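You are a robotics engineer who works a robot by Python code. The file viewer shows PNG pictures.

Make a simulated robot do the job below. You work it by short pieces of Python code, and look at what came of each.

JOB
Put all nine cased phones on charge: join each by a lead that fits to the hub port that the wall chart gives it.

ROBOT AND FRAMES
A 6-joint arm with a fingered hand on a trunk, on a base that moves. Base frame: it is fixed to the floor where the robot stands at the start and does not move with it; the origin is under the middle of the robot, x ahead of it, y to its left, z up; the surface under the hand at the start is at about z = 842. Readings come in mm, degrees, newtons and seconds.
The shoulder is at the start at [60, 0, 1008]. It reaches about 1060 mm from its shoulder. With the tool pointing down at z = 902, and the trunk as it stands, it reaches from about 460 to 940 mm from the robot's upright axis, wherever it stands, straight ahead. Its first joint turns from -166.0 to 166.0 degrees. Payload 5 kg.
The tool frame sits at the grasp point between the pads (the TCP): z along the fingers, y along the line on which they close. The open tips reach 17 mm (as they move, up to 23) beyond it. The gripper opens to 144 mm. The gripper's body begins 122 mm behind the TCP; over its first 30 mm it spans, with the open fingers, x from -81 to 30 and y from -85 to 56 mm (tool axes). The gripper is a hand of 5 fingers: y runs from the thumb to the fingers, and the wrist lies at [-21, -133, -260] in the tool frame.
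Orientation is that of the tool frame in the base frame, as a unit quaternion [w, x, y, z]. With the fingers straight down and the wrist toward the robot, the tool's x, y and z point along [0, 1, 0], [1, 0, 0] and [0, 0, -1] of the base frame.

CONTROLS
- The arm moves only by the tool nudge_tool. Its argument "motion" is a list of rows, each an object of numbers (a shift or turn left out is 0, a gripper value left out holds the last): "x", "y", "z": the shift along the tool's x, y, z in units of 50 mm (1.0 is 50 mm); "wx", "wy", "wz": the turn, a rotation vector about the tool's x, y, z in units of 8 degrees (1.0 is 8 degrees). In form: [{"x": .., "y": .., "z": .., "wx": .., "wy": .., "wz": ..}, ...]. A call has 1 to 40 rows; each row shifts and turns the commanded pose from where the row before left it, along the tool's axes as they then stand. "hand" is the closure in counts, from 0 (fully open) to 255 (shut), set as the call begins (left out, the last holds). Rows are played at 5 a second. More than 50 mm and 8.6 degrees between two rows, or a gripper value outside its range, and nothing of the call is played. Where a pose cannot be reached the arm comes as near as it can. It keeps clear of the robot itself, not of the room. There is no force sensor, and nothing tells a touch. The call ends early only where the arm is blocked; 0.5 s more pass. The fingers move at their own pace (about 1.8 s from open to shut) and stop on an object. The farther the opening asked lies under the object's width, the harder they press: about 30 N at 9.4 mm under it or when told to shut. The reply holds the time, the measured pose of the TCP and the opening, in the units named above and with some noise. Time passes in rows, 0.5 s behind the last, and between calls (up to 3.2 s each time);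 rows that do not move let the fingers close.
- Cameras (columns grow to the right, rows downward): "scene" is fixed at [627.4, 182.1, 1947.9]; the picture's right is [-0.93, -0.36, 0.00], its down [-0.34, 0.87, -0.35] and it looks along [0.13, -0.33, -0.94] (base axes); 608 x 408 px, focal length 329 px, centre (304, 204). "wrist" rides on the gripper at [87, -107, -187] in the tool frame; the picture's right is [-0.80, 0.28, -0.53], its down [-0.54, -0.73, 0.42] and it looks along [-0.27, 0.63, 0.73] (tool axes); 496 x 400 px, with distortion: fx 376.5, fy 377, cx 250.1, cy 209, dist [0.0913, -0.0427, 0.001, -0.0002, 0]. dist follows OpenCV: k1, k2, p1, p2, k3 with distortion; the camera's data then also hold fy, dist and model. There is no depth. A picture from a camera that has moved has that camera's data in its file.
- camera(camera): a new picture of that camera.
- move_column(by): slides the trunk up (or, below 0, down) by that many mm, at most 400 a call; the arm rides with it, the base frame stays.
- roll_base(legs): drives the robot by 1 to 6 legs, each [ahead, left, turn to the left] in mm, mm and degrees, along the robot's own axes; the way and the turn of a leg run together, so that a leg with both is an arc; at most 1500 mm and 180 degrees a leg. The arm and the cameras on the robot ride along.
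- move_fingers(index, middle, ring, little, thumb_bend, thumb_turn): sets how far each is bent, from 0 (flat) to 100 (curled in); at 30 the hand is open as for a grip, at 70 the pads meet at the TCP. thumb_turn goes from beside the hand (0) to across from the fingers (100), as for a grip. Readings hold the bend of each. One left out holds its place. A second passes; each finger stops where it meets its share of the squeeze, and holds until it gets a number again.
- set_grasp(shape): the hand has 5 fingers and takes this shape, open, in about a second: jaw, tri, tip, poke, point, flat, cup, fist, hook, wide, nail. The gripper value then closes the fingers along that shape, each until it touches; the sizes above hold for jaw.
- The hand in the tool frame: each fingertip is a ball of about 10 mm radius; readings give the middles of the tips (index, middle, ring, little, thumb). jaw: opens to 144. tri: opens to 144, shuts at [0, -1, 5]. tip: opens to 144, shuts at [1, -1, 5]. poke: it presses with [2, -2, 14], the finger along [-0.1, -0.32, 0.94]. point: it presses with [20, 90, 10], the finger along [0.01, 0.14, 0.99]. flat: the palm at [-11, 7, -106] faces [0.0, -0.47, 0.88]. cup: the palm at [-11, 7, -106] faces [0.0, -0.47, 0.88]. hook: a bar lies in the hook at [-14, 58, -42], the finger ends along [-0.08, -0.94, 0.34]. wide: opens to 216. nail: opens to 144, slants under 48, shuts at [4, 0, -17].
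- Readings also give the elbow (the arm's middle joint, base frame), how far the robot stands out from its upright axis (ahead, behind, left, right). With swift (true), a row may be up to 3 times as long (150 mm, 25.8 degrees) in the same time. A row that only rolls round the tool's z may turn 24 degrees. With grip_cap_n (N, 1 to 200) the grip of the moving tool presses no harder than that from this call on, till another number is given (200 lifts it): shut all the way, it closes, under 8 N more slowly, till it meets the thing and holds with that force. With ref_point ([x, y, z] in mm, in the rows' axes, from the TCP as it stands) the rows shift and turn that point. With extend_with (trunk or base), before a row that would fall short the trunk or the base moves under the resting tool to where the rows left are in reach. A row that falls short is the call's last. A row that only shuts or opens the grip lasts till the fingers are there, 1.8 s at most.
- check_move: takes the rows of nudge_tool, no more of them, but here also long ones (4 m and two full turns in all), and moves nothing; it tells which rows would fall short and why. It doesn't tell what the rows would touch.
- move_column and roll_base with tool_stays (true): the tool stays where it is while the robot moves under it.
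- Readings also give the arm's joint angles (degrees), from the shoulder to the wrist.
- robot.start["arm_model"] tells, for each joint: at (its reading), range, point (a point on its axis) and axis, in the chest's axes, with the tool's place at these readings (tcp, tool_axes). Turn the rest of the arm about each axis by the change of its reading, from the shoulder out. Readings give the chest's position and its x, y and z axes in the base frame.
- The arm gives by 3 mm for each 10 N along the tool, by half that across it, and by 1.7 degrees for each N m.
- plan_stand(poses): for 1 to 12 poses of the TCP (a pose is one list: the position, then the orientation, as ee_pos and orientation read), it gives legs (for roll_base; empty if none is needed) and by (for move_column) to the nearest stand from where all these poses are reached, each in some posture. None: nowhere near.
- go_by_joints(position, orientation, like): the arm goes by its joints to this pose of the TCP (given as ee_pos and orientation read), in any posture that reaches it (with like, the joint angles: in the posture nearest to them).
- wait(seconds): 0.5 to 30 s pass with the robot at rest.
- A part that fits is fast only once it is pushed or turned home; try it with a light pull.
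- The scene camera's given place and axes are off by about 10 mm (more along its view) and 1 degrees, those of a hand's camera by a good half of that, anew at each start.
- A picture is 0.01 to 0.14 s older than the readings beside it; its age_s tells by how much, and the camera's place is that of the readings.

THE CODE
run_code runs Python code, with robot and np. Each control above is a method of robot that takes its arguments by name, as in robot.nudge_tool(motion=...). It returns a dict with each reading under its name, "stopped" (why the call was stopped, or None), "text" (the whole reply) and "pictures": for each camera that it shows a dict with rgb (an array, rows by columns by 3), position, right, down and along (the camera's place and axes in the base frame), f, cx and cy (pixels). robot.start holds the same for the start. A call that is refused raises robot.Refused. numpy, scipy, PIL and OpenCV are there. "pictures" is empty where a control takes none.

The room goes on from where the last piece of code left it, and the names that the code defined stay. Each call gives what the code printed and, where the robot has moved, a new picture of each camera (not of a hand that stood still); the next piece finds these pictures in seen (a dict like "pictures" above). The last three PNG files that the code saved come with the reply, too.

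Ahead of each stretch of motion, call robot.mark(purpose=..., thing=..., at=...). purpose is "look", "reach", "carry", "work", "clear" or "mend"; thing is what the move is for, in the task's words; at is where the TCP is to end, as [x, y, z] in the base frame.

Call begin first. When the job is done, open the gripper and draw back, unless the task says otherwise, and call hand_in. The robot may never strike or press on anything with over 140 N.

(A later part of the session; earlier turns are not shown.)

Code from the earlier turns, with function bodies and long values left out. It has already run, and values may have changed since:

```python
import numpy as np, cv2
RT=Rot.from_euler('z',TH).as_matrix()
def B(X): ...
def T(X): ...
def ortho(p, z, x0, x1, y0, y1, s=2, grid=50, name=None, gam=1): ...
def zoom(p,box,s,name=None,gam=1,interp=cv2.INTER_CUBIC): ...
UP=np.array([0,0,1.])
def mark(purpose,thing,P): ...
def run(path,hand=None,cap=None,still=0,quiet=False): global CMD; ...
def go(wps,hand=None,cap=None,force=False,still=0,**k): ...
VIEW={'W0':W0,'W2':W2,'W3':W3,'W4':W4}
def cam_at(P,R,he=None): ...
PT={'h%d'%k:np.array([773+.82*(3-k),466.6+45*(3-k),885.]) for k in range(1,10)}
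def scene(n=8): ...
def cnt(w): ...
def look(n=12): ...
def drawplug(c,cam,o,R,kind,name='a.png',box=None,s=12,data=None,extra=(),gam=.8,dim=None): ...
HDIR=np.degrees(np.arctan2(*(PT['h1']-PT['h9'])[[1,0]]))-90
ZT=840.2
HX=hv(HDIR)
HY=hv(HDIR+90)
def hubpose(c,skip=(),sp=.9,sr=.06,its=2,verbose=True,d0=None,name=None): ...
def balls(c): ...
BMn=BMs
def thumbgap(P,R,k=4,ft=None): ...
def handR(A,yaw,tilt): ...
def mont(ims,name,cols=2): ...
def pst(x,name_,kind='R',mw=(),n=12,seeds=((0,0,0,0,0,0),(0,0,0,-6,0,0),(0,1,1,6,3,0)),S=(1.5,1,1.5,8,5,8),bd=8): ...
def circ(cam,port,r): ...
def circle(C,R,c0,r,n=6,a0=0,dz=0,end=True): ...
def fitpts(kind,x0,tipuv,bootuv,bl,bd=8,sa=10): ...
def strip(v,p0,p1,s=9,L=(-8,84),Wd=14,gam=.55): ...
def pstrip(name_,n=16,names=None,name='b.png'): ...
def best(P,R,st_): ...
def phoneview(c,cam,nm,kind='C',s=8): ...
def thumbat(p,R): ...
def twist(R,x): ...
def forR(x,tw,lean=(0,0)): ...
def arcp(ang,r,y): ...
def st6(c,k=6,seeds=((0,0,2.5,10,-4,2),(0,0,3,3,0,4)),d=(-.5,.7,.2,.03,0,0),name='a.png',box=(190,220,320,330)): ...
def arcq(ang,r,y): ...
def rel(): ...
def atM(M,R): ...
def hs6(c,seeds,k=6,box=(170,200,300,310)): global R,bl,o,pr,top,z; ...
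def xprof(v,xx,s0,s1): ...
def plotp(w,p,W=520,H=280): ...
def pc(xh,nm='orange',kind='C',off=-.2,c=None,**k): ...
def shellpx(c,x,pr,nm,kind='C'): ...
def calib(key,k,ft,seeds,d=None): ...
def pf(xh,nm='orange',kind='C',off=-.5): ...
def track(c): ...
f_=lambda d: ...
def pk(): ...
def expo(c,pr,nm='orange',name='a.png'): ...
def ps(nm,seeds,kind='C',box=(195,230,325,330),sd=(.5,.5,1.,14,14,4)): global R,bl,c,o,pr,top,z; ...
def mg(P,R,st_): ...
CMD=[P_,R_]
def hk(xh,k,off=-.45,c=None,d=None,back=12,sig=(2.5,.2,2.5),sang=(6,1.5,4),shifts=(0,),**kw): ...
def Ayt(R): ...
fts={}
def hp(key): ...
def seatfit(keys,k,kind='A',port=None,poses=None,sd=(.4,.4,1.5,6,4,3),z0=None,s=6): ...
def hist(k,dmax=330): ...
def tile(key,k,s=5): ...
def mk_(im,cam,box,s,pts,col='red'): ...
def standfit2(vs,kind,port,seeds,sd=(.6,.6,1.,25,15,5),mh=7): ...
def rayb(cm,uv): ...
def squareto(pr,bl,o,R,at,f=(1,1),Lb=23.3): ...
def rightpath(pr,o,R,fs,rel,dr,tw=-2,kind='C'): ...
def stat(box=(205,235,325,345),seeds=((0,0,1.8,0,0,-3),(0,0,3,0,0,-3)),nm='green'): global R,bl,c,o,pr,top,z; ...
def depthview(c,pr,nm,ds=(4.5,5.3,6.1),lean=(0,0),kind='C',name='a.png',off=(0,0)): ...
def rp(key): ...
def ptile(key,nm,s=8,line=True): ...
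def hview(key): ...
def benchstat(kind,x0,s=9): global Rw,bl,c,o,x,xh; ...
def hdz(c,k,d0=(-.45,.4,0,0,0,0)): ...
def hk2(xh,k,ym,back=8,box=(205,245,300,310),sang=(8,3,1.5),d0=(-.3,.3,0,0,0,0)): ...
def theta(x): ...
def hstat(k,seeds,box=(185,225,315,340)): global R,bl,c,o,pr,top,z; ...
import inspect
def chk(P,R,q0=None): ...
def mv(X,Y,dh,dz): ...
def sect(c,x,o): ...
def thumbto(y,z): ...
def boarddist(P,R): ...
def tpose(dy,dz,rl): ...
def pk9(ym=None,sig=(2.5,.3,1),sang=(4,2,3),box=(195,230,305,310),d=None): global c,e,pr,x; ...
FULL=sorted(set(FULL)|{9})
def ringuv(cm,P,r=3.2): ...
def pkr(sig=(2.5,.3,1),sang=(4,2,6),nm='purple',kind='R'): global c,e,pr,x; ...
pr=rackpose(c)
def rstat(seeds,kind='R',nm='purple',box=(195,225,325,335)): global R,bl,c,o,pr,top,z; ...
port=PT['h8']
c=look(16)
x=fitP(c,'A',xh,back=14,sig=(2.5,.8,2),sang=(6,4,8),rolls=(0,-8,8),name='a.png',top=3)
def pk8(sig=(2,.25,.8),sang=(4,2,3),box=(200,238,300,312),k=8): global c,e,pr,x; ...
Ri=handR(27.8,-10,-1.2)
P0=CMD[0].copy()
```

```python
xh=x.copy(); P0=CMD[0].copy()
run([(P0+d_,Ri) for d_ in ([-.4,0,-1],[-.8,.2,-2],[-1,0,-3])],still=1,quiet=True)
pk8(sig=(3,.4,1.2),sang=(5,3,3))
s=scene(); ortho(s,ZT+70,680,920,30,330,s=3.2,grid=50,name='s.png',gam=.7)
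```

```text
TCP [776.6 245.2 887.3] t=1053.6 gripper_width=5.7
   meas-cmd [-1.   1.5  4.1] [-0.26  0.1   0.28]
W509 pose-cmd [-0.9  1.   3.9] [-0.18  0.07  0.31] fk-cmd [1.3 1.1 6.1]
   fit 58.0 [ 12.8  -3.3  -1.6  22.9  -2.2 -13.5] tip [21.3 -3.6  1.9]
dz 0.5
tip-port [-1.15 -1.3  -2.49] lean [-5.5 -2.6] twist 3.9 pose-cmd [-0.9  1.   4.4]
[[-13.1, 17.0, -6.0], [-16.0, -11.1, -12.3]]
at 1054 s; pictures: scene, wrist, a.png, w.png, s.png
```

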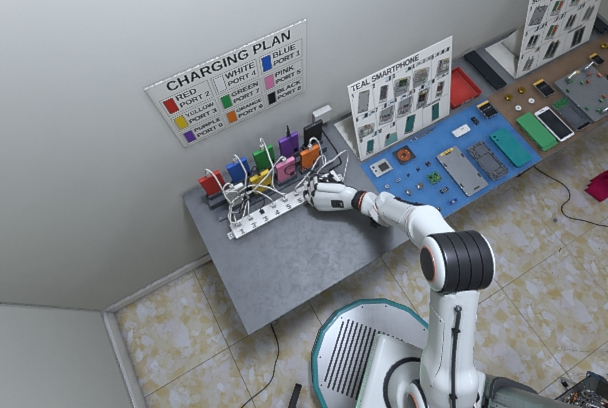

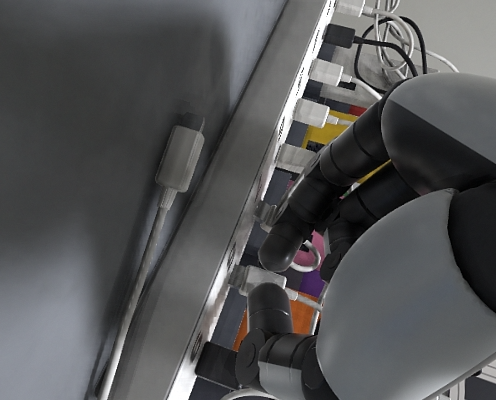

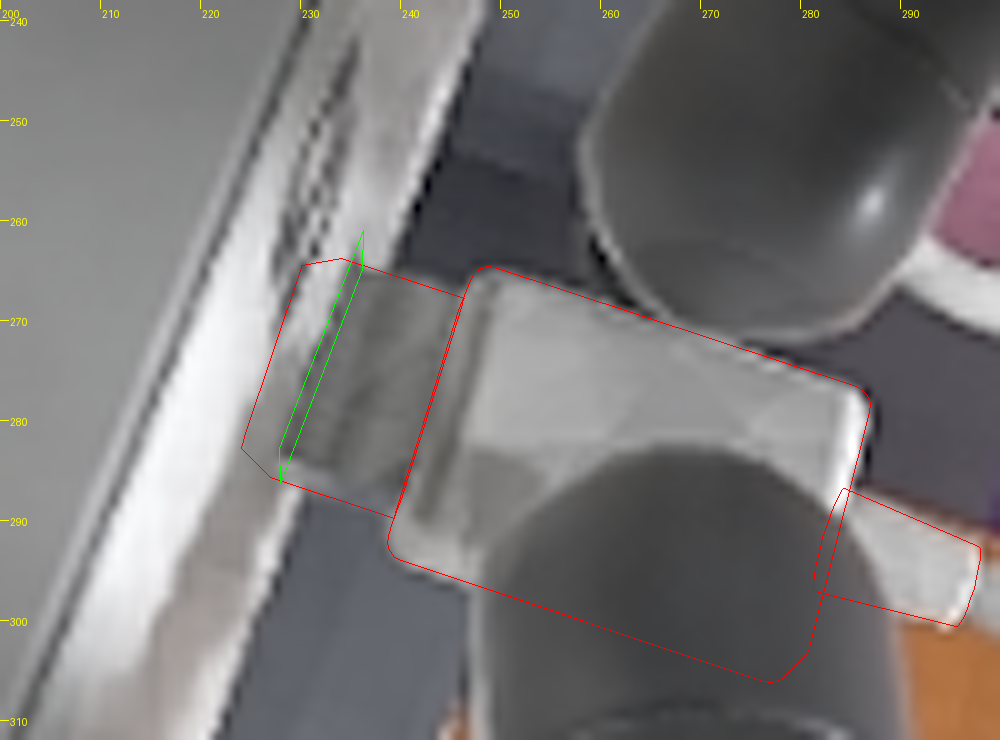

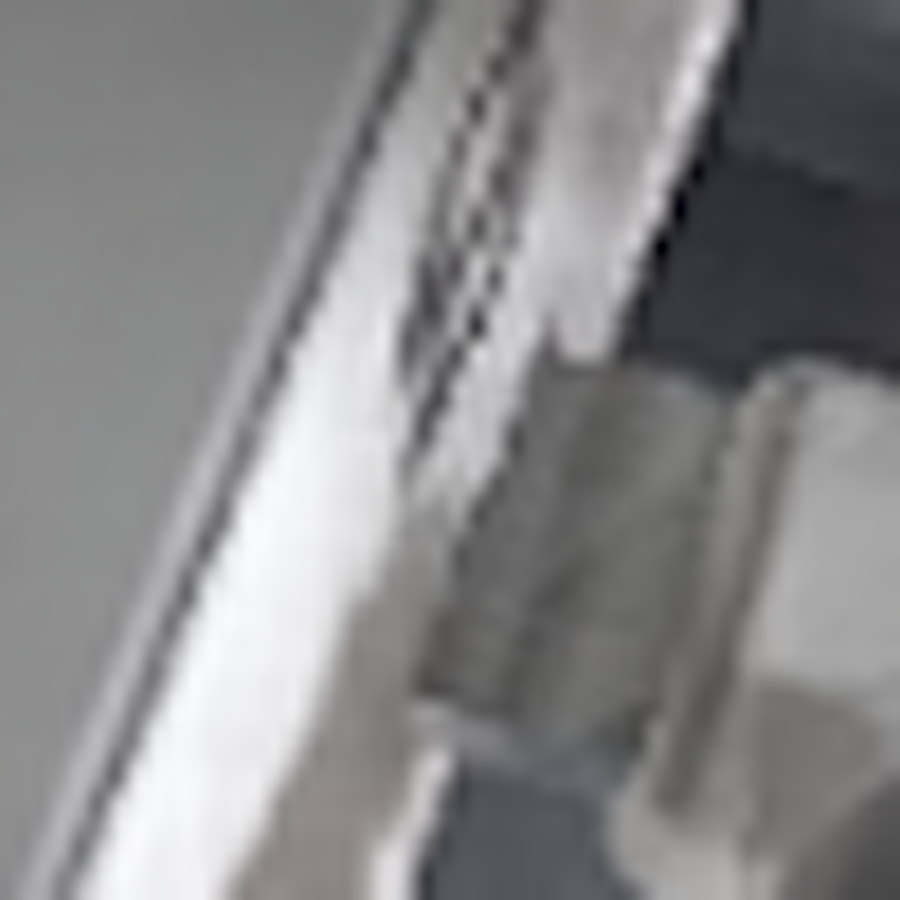

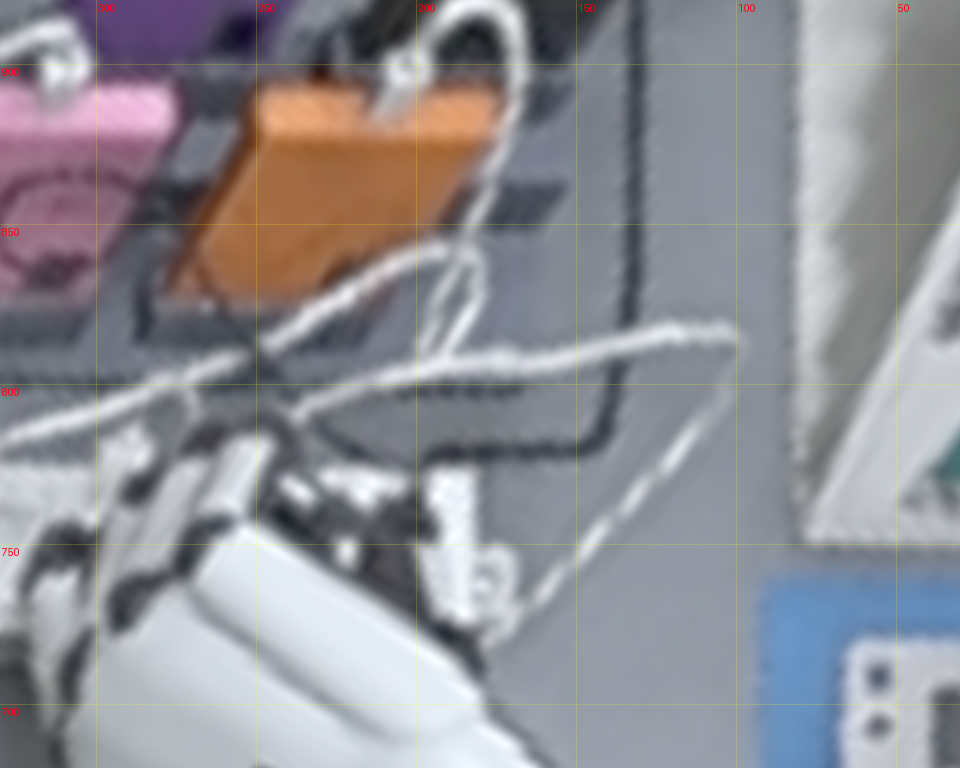

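```python
bl=balls(c)@pr[1].T+pr[0]; print((bl-port).round(1),(CMD[0]+CMD[1]@BMn-port).round(1))
for nm_,M_,R_,w_ in (('a',(-4,.5,24),handR(36,-6,0),18),('b',(-1.5,.3,30),handR(46,-3,2),18),('c',(0,0,35.5),handR(54,-2,3),17),('closed',(0,0,35.5),handR(54,-2,3),9),('home',(-2,0,29.5),handR(54,-2,3),9),('home',(-2,0,29.5),handR(54,2,3),9),('home',(-2,0,29.5),handR(44,0,3),9),('home',(-2,0,29.5),handR(44,4,0),9)):
    P_,_=atM(port+M_,R_); print(nm_,thumbgap(P_,R_,7,fts[w_])[1:],thumbgap(P_,R_,9,fts[w_])[0])
```

```text
[[ -5.8  16.4  19.6]
 [-10.4 -11.9  24.2]] [-8.1  1.9 17.4]
a [(-2.8, -0.4), (-2.0, -1.8)] (0.1, 1.5)
b [(3.4, 0.6), (4.9, -0.7)] (1.3, -3.2)
c [(10.3, 6.0), (12.8, 5.2)] (5.6, -2.0)
closed [(12.5, 8.7), (12.5, 7.3)] (6.3, -1.5)
home [(8.0, 6.3), (7.5, 4.9)] (0.7, -4.8)
home [(8.7, 7.9), (8.6, 6.5)] (0.5, -7.0)
home [(7.7, 7.2), (7.2, 5.8)] (0.2, -5.2)
home [(7.7, 8.4), (7.3, 7.0)] (1.8, -5.8)
at 1054 s; pictures: none, as the robot has not moved
```

```python
res=[]
for A_ in (35,45,55,65):
  for y_ in (-25,-20,-15,-10,-5):
    for t_ in (-6,-3,0,3):
        R_=handR(A_,y_,t_); P_,_=atM(port+[-1.5,0,30.5],R_)
        g7=np.min(thumbgap(P_,R_,7,fts[8])[1:]); g9=min(thumbgap(P_,R_,9,fts[8])[0]); res.append((min(g7,g9),g7,g9,A_,y_,t_,chk(P_,R_)[2][0] if min(g7,g9)>1.5 else None))
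res.sort(key=lambda r:-r[0]); 
for r in res[:14]: print(r)
```

```text
(np.float64(4.3), np.float64(4.3), 9.1, 65, -25, 3, (16, ('curl', 'front')))
(np.float64(3.4), np.float64(3.4), 6.5, 65, -20, 3, (16, ('curl', 'front')))
(np.float64(3.2), np.float64(3.2), 3.3, 65, -15, 3, (16, ('curl', 'front')))
(np.float64(2.7), np.float64(2.7), 10.1, 65, -25, 0, (14, ('curl', 'front')))
(np.float64(2.0), np.float64(2.0), 2.2, 45, -10, 3, (37, ('knuckle', 'hub')))
(np.float64(2.0), np.float64(2.0), 9.7, 55, -25, 3, (24, ('curl2', 'front')))
(np.float64(1.9), np.float64(1.9), 4.5, 55, -15, 3, (29, ('curl', 'front')))
(np.float64(1.8), np.float64(1.8), 7.2, 65, -20, 0, (15, ('curl', 'front')))
(1.6, np.float64(2.2), 1.6, 35, -5, -3, (27, ('knuckle', 'hub')))
(np.float64(1.6), np.float64(1.6), 7.5, 55, -20, 3, (27, ('curl2', 'front')))
(np.float64(1.6), np.float64(1.6), 4.2, 65, -15, 0, (15, ('curl', 'front')))
(np.float64(1.4), np.float64(1.4), 3.1, 35, -10, 3, None)
(np.float64(1.4), np.float64(1.4), 2.2, 55, -10, 0, None)
(np.float64(1.3), np.float64(1.3), 2.7, 45, -5, -6, None)
at 1054 s; pictures: none, as the robot has not moved
```

```python
P0=CMD[0].copy()
run([(P0+[0,-.6,2],Ri)],hand=cnt(16.5),cap=13,quiet=True)
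Rs=handR(56,-15,2)
go([atM(port+[-7,.6,26],handR(38,-11,0)),atM(port+[-4.8,.4,33],handR(50,-13.5,1.5)),atM(port+[-2,.2,34.6],Rs)],v=6,w=7,still=1)
hstat(8,((0,0,2.5,5,0,0),(0,0,2.5,10,-10,0),(0,0,2,18,-15,0)),box=(185,215,315,335))
```

```text
TCP [776.6 243.9 887.3] t=1054.3 gripper_width=12.6
   meas-cmd [-1.   0.8  2.1] [0.02 0.27 0.18]
  sim: rows 7 err 0.0 jump 12 margin 38 q5 51..62 clear 17 ('knuckle', 'hub') q [ 62.  41.   0.  96. -91. -52.  27.]
TCP [778.4 243.3 894.9] t=1056.5 stopped=None gripper_width=17.9 bend=[73.0, 93.0, 95.0, 96.0, 50.0, 100.0] joint angles=[62.1, 40.8, 0.0, 95.7, -91.4, -51.4, 27.0]
   meas-cmd [-1.2  1.1  1.7] [-0.25  0.31  0.05]
W510 pose-cmd [-0.8  0.7  1.2] [-0.2   0.27  0.04] fk-cmd [ 0.1 -0.5  2.8]
[(47.2, [0.4, -0.3, 0.0, -5.1, -0.8, 4.0]), (47.1, [0.4, -0.3, 0.1, -4.8, -0.8, 3.8]), (47.0, [0.4, -0.3, 0.0, -5.1, -0.8, 4.0])]
top [-2.5 -0.8 32.4] mid [-2.8  2.  36.3] lag [-1.1  0.5  1.9] [[-2.7, 20.7, 6.8], [-5.2, -15.2, -6.4]] [ 56. -15.   2.]
at 1056 s; pictures: scene, wrist, a.png
```

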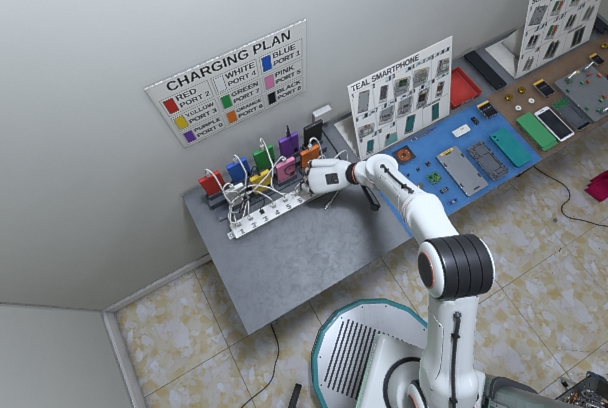

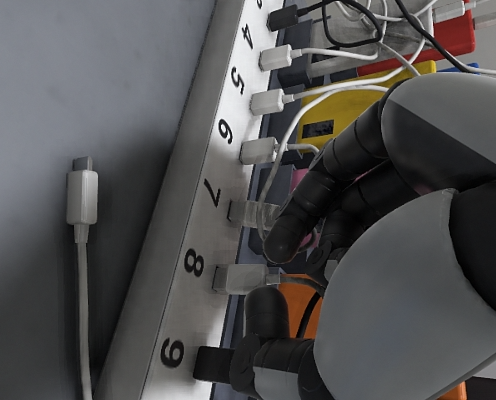

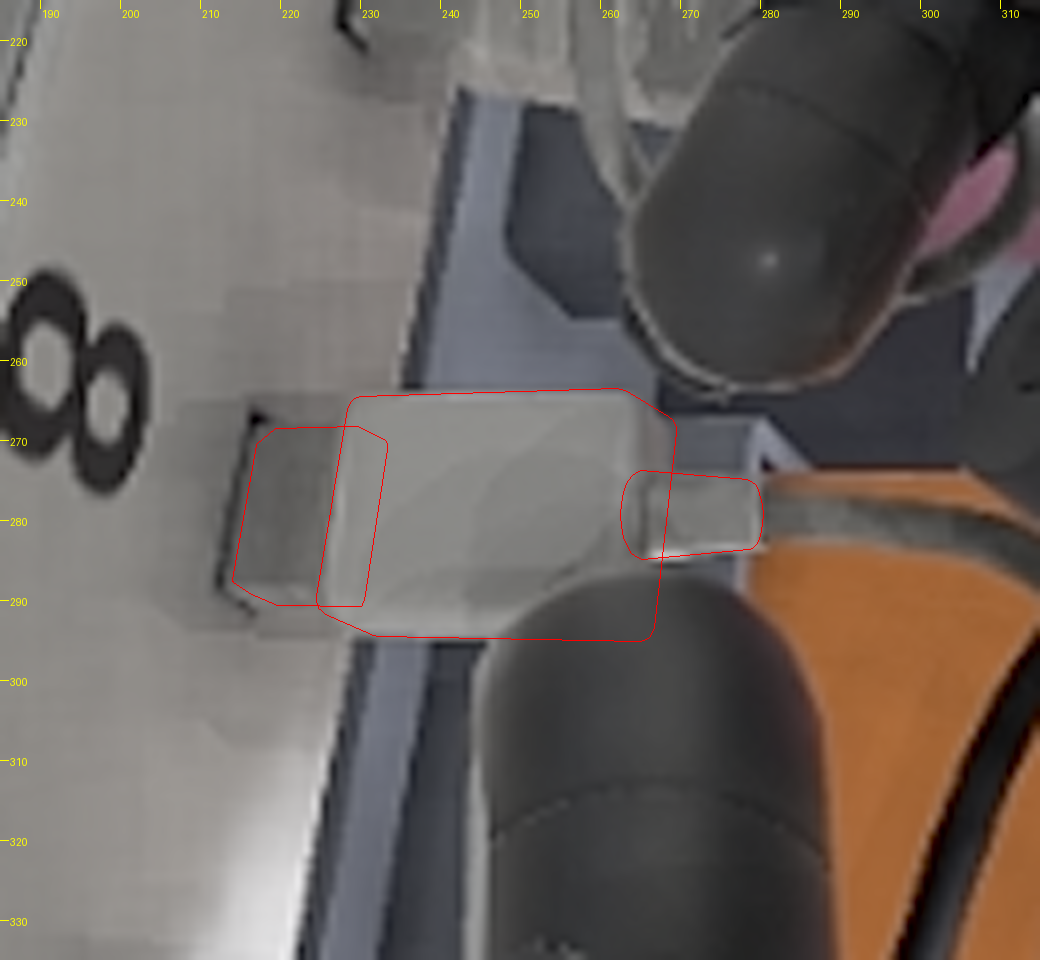

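```python
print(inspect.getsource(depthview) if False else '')
cp=T(cam_at(*pr)['position']); print('elev',np.degrees(np.arctan2(cp[2]-port[2]-15,np.linalg.norm((cp-port)[:2]))))
ims=[]
for dep,ln in ((.3,-3),(1.2,3),(2.2,10)):
    z,o,R=standfit2([(c,pr)],'A',port,((0,0,dep,ln,0,2),),sd=(.5,.5,.15,14,10,5),mh=3)
    ims.append(drawplug(c,cam_at(*pr),B(o),RT@R,'A',None,box=(205,255,290,305),s=11,gam=.8)); print((o-R[:,0]*23.3-port).round(1))
ims.append(zoom(c,(205,255,290,305),11,gam=.9)); mont(ims,'a.png')
```

```text
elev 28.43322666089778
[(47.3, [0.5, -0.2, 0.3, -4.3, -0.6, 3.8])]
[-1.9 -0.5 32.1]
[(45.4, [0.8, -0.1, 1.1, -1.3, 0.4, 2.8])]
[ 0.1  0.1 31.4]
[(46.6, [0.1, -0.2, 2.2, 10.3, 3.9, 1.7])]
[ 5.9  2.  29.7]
at 1056 s; pictures: a.png
```

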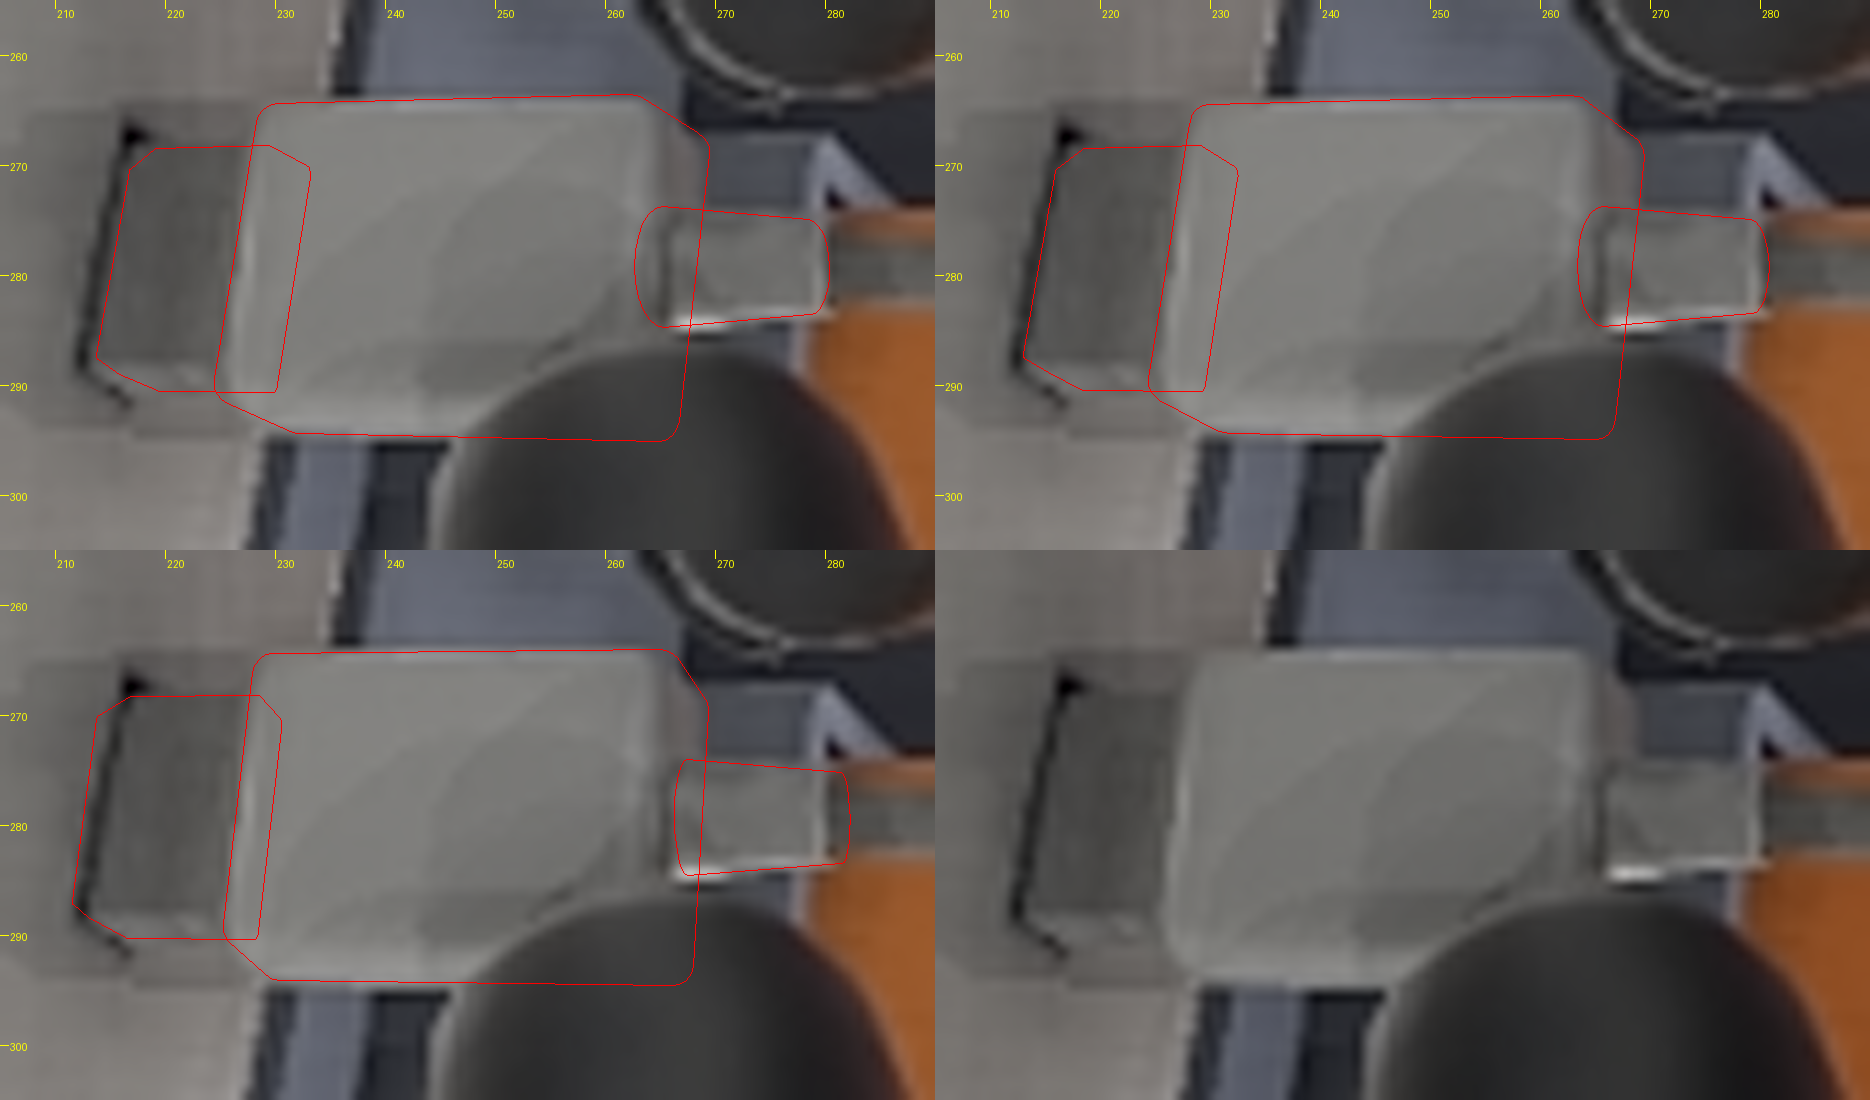

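```python
P0=CMD[0].copy()
run([(P0+[2.6,-.3,-.3],Rs),(P0+[5.4,-.6,-.6],Rs)],quiet=True)
run([(CMD[0],Rs)],hand=255,cap=13,still=1)
hstat(8,((0,0,2.5,7,2,0),(0,0,3,12,3,0),(0,0,3,3,0,0)),box=(195,235,305,325))
zoom(c,(200,250,290,310),11,gam=.9).save('w.png')
```

```text
TCP [783.1 241.6 894.5] t=1057.1 gripper_width=18.0
   meas-cmd [-1.8 -0.   1.9] [-0.25  0.31  0.05]
TCP [784.4 242.2 894.1] t=1058.4 stopped=None gripper_width=9.9 bend=[74.0, 96.0, 98.0, 99.0, 52.0, 100.0] joint angles=[62.0, 41.4, 0.0, 94.6, -91.7, -51.5, 27.7]
   meas-cmd [-0.5  0.6  1.5] [-0.2   0.06  0.03]
W511 pose-cmd [-0.5 -0.3  2. ] [-0.19  0.06  0.02] fk-cmd [-0.1 -0.7  3.6]
[(44.0, [0.4, -0.2, 0.4, -3.9, -1.3, 1.5]), (43.9, [0.4, -0.2, 0.4, -3.9, -1.2, 1.4]), (43.9, [0.4, -0.2, 0.4, -4.0, -1.3, 1.5])]
top [-1.8 -0.9 32. ] mid [ 2.   0.7 36.7] lag [-1.4  0.4  2.8] [[-3.0, 16.3, 9.2], [-5.7, -12.9, -0.9]] [ 56. -15.   2.]
at 1058 s; pictures: scene, wrist, a.png, w.png
```

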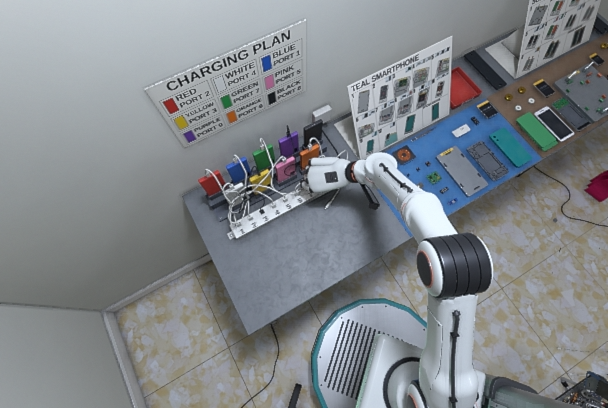

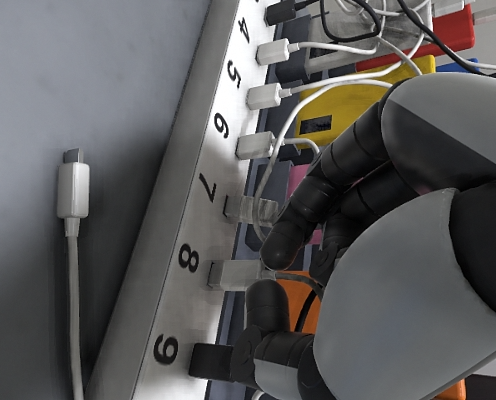

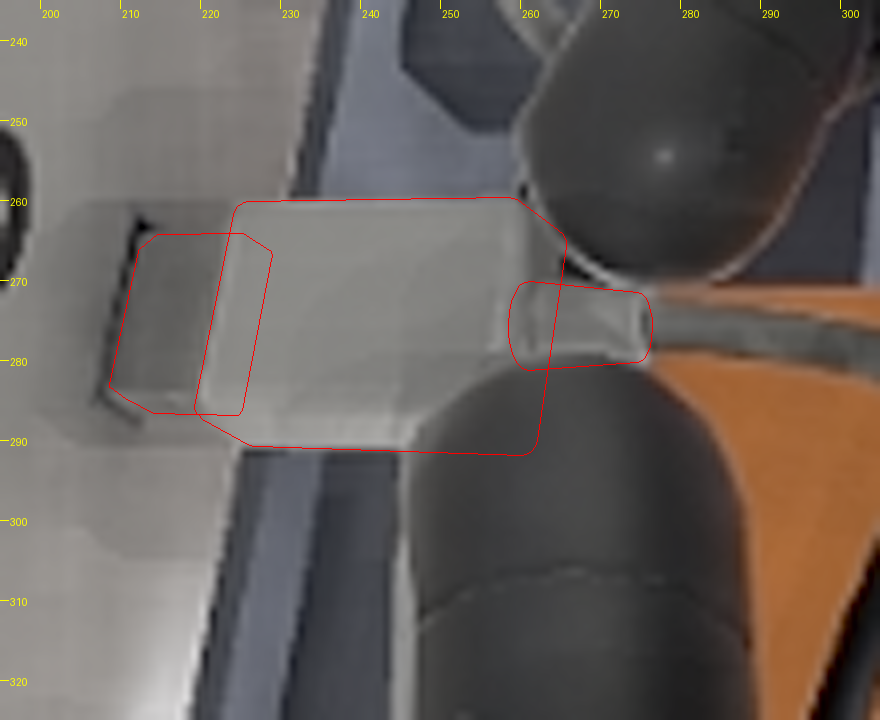

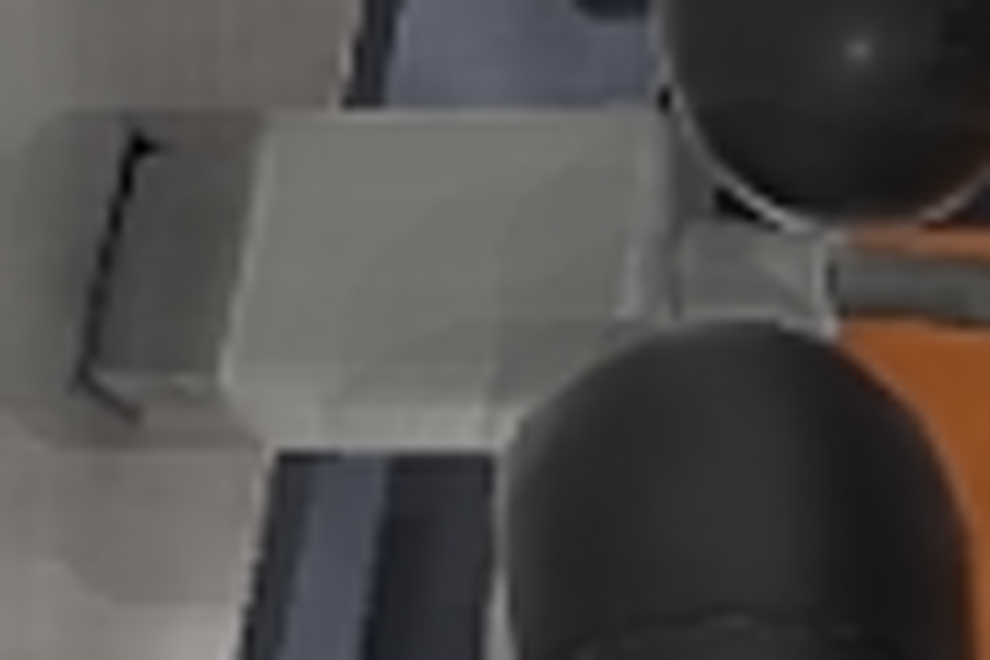

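```python
P0=CMD[0].copy()
run([(P0+d_,Rs) for d_ in ([-.8,-.2,-1.2],[-1.6,-.4,-3],[-2,-.5,-5.5],[-2.2,-.3,-8])],still=1)
hstat(8,((0,0,4,2,0,0),(0,0,6,2,0,0),(0,0,8.5,0,0,0)),box=(195,235,305,325))
zoom(c,(200,250,290,310),11,gam=.9).save('w.png')
```

```text
TCP [782.8 242.  892.3] t=1059.5 stopped=None gripper_width=10.4 bend=[74.0, 96.0, 98.0, 99.0, 53.0, 100.0] joint angles=[62.1, 41.7, 0.0, 94.9, -91.2, -51.5, 26.8]
   meas-cmd [0.  0.7 7.7] [-0.26 -0.21 -0.03]
W512 pose-cmd [-0.1  0.4  8.2] [-0.22 -0.11  0.03] fk-cmd [ 0.1 -0.4  7.1]
[(37.4, [0.2, -0.1, 2.2, -5.7, -0.6, 2.6]), (37.3, [0.2, -0.1, 2.3, -5.2, -0.5, 2.5]), (37.3, [0.2, -0.1, 2.3, -5.3, -0.5, 2.5])]
top [-3.  -0.4 30.1] mid [ 1.2  1.3 34.2] lag [-1.   0.5  8. ] [[-2.4, 16.1, 8.8], [-4.8, -12.9, 0.5]] [ 56. -15.   2.]
at 1060 s; pictures: scene, wrist, a.png, w.png
```

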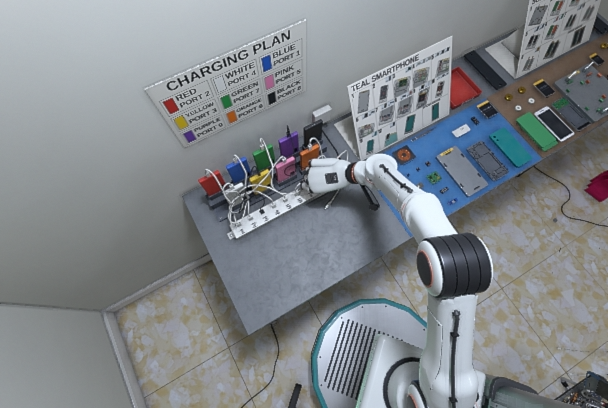

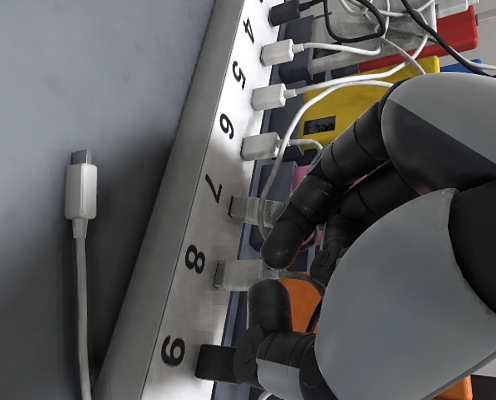

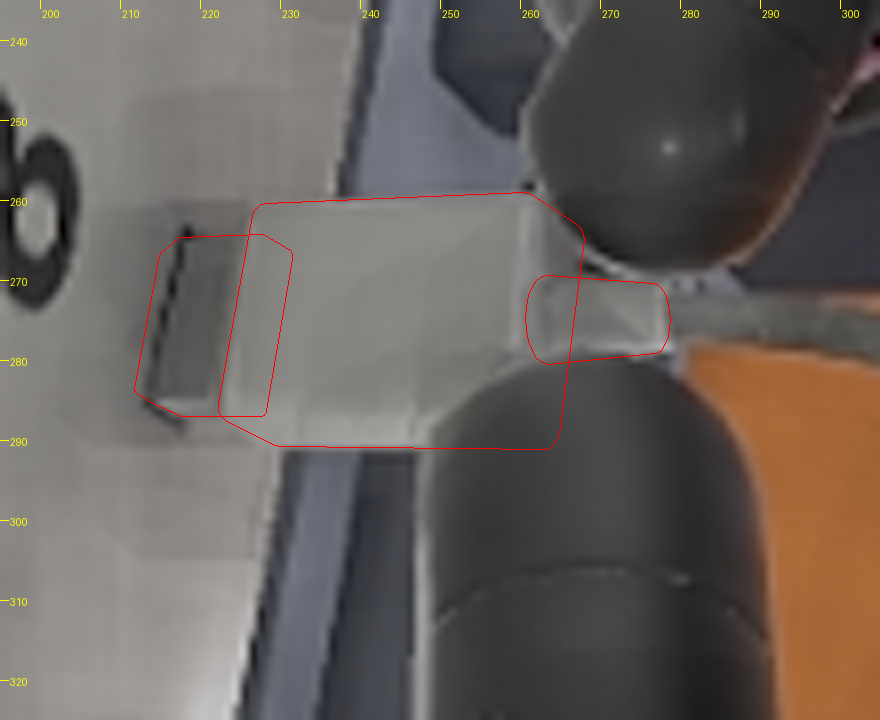

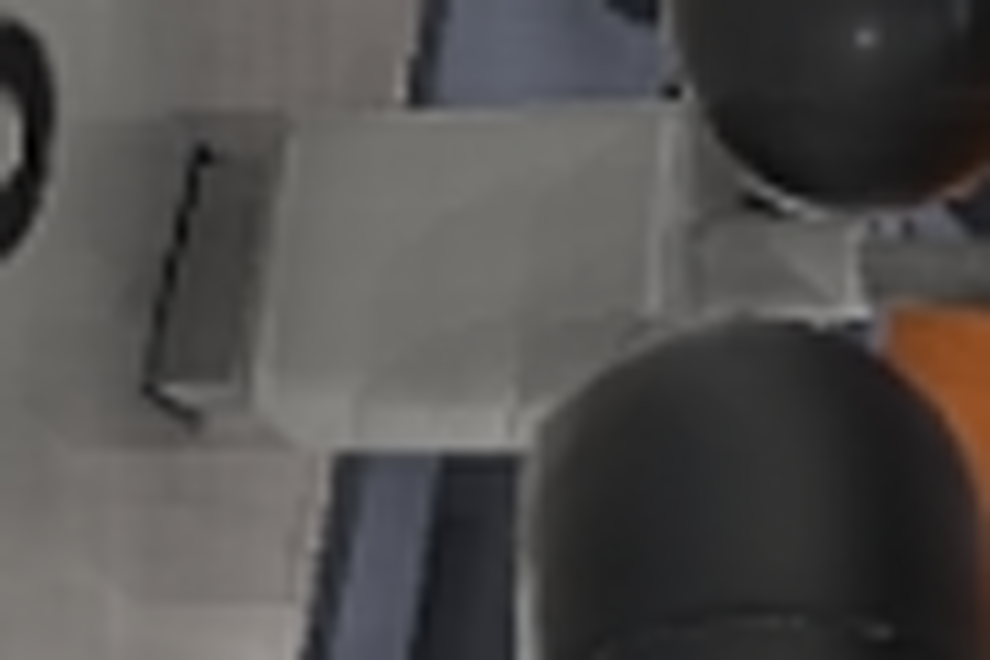

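```python
import inspect
c=look(16); pr=hubpose(c,skip=tuple('p%d'%j for j in set(FULL)|{8}),verbose=False); port=PT['h8']
bl=balls(c)@pr[1].T+pr[0]; print('mid',(bl.mean(0)-port).round(1),'lag',(pr[0]-CMD[0]).round(1),Ayt(CMD[1]),CMD[0].round(1), BMn)
from PIL import Image
Image.fromarray(np.clip(c['rgb'],0,255).astype(np.uint8)).resize((992,800),Image.LANCZOS).save('a.png')
print(HX,HY,UP,HDIR)
```

```text
W513 pose-cmd [-0.1  0.4  8.2] [-0.22 -0.11  0.03] fk-cmd [ 0.1 -0.4  7.1]
mid [ 1.2  1.3 34.2] lag [-1.   0.6  8. ] [ 56. -15.   2.] [782.7 241.3 884.6] [  3.6  -1.6 -16.9]
[ 1.   -0.02  0.  ] [0.02 1.   0.  ] [0. 0. 1.] -0.9727889508047127
at 1060 s; pictures: a.png
```

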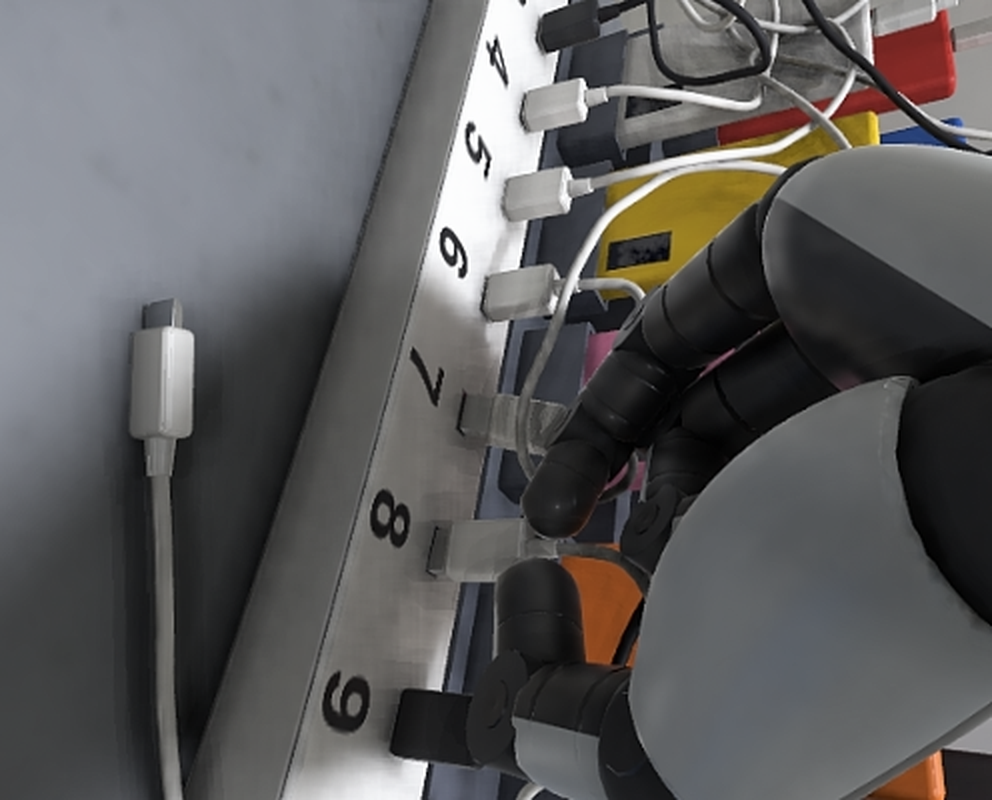

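```python
P0=CMD[0].copy(); Rs=CMD[1].copy()
mark('work','hub plug of the black phone\'s lead, port 8',P0+[-1,-1,-3])
offs=[(-0.5,-1.8,-0.6),(-1,-2.6,-1.2),(-1,0.3,-1.8),(-1,1.0,-2.2),(-2.5,-1,-2.7),(-1.2,-1.5,-3.1),(-1,-1,-3.3)]
run([(P0+np.array(o_),Rs) for o_ in offs],still=1)
c=look(16); pr=hubpose(c,skip=tuple('p%d'%j for j in set(FULL)|{8}),verbose=False)
bl=balls(c)@pr[1].T+pr[0]; print('mid',(bl.mean(0)-port).round(1),'lag',(pr[0]-CMD[0]).round(1))
zoom(c,(190,220,320,340),7,'a.png',gam=.7)
```

```text
TCP [782.7 241.8 888.1] t=1061.4 stopped=None gripper_width=10.5 bend=[74.0, 96.0, 98.0, 99.0, 53.0, 100.0] joint angles=[62.1, 41.9, 0.0, 95.0, -90.8, -51.4, 26.2]
   meas-cmd [0.9 1.5 6.8] [-0.2   0.06  0.03]
W514 pose-cmd [0.5 1.5 6.9] [-0.24  0.08 -0.01] fk-cmd [0.9 0.8 8.1]
mid [ 0.2  1.3 30.3] lag [-1.   1.3  7.4]
at 1062 s; pictures: scene, wrist, a.png
```

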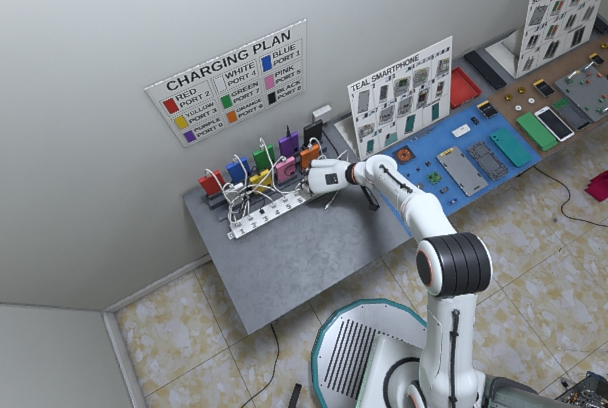

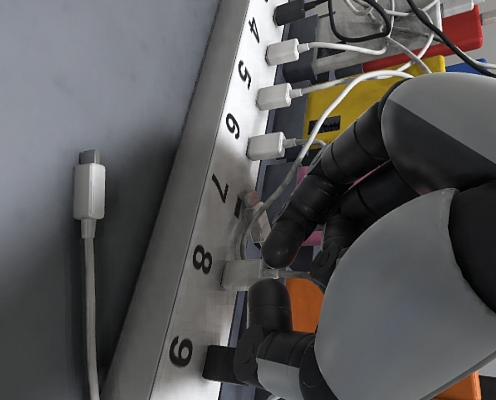

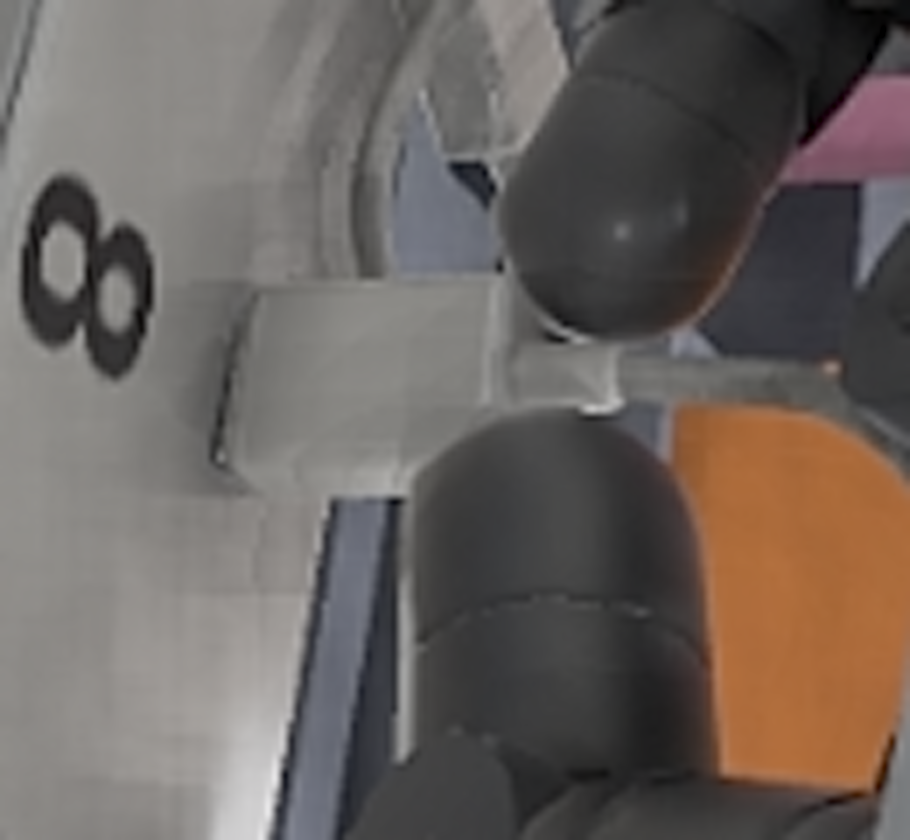

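```python
zoom(c,(200,120,360,320),5,'a.png',gam=.7)
zoom(VIEW['W513'],(200,120,360,320),5,'b.png',gam=.7)
```

```text
(n=8)
at 1062 s; pictures: a.png, b.png
```

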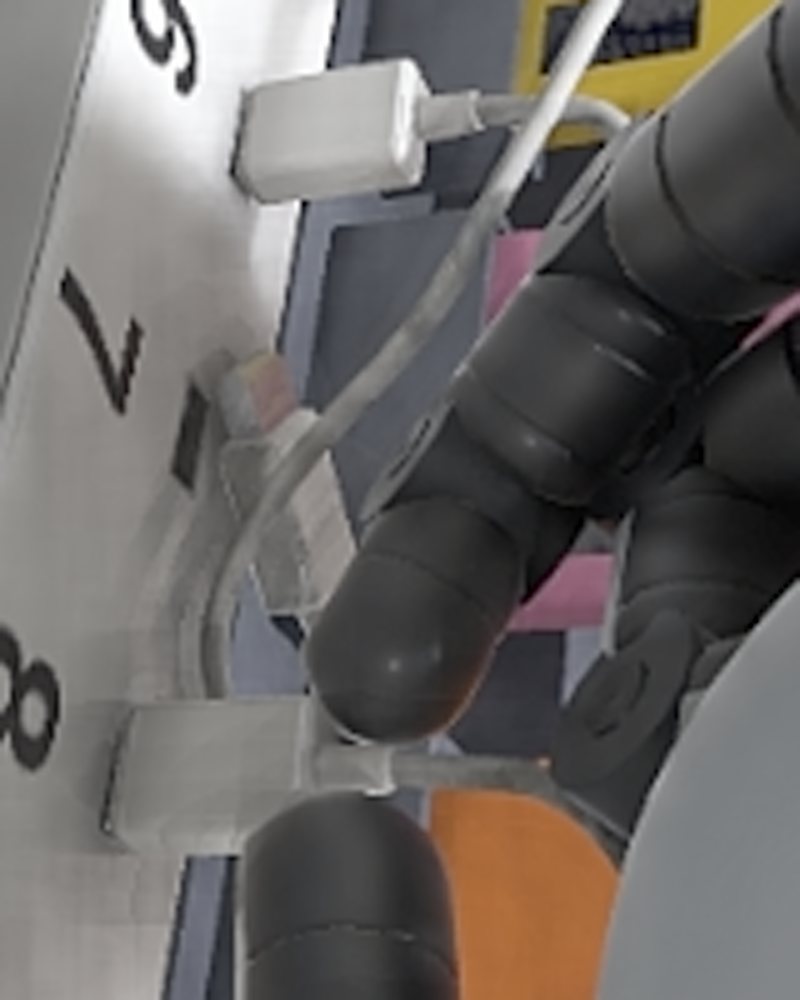

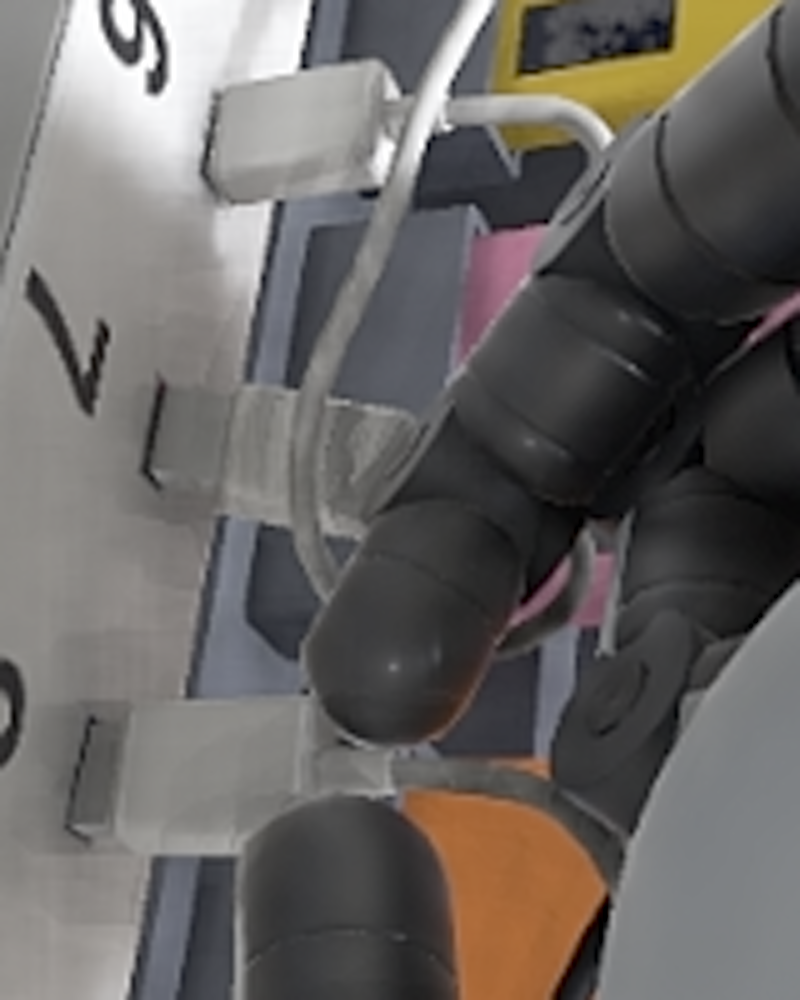

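```python
P0=CMD[0].copy()
offs=[(0,-1.6,-0.7),(0,-0.4,-1.4),(0,1.0,-1.9),(-1,-0.3,-2.3),(0,-0.5,-2.5)]
run([(P0+np.array(o_),Rs) for o_ in offs],still=1)
c=look(16); pr=hubpose(c,skip=tuple('p%d'%j for j in set(FULL)|{8}),verbose=False)
bl=balls(c)@pr[1].T+pr[0]; print('mid',(bl.mean(0)-port).round(1),'lag',(pr[0]-CMD[0]).round(1))
zoom(c,(190,170,330,330),6,'a.png',gam=.7)
```

```text
TCP [781.8 240.9 887.1] t=1063.2 stopped=None gripper_width=10.7 bend=[74.0, 96.0, 98.0, 99.0, 53.0, 100.0] joint angles=[62.2, 42.1, 0.0, 94.9, -90.7, -51.4, 26.1]
   meas-cmd [0.  1.1 8.3] [-0.18 -0.05  0.04]
W515 pose-cmd [0.2 0.8 8.9] [-0.21 -0.02  0.05] fk-cmd [1.  0.1 9.1]
mid [-0.4  0.3 29.7] lag [-0.8  1.1  8.8]
at 1063 s; pictures: scene, wrist, a.png
```

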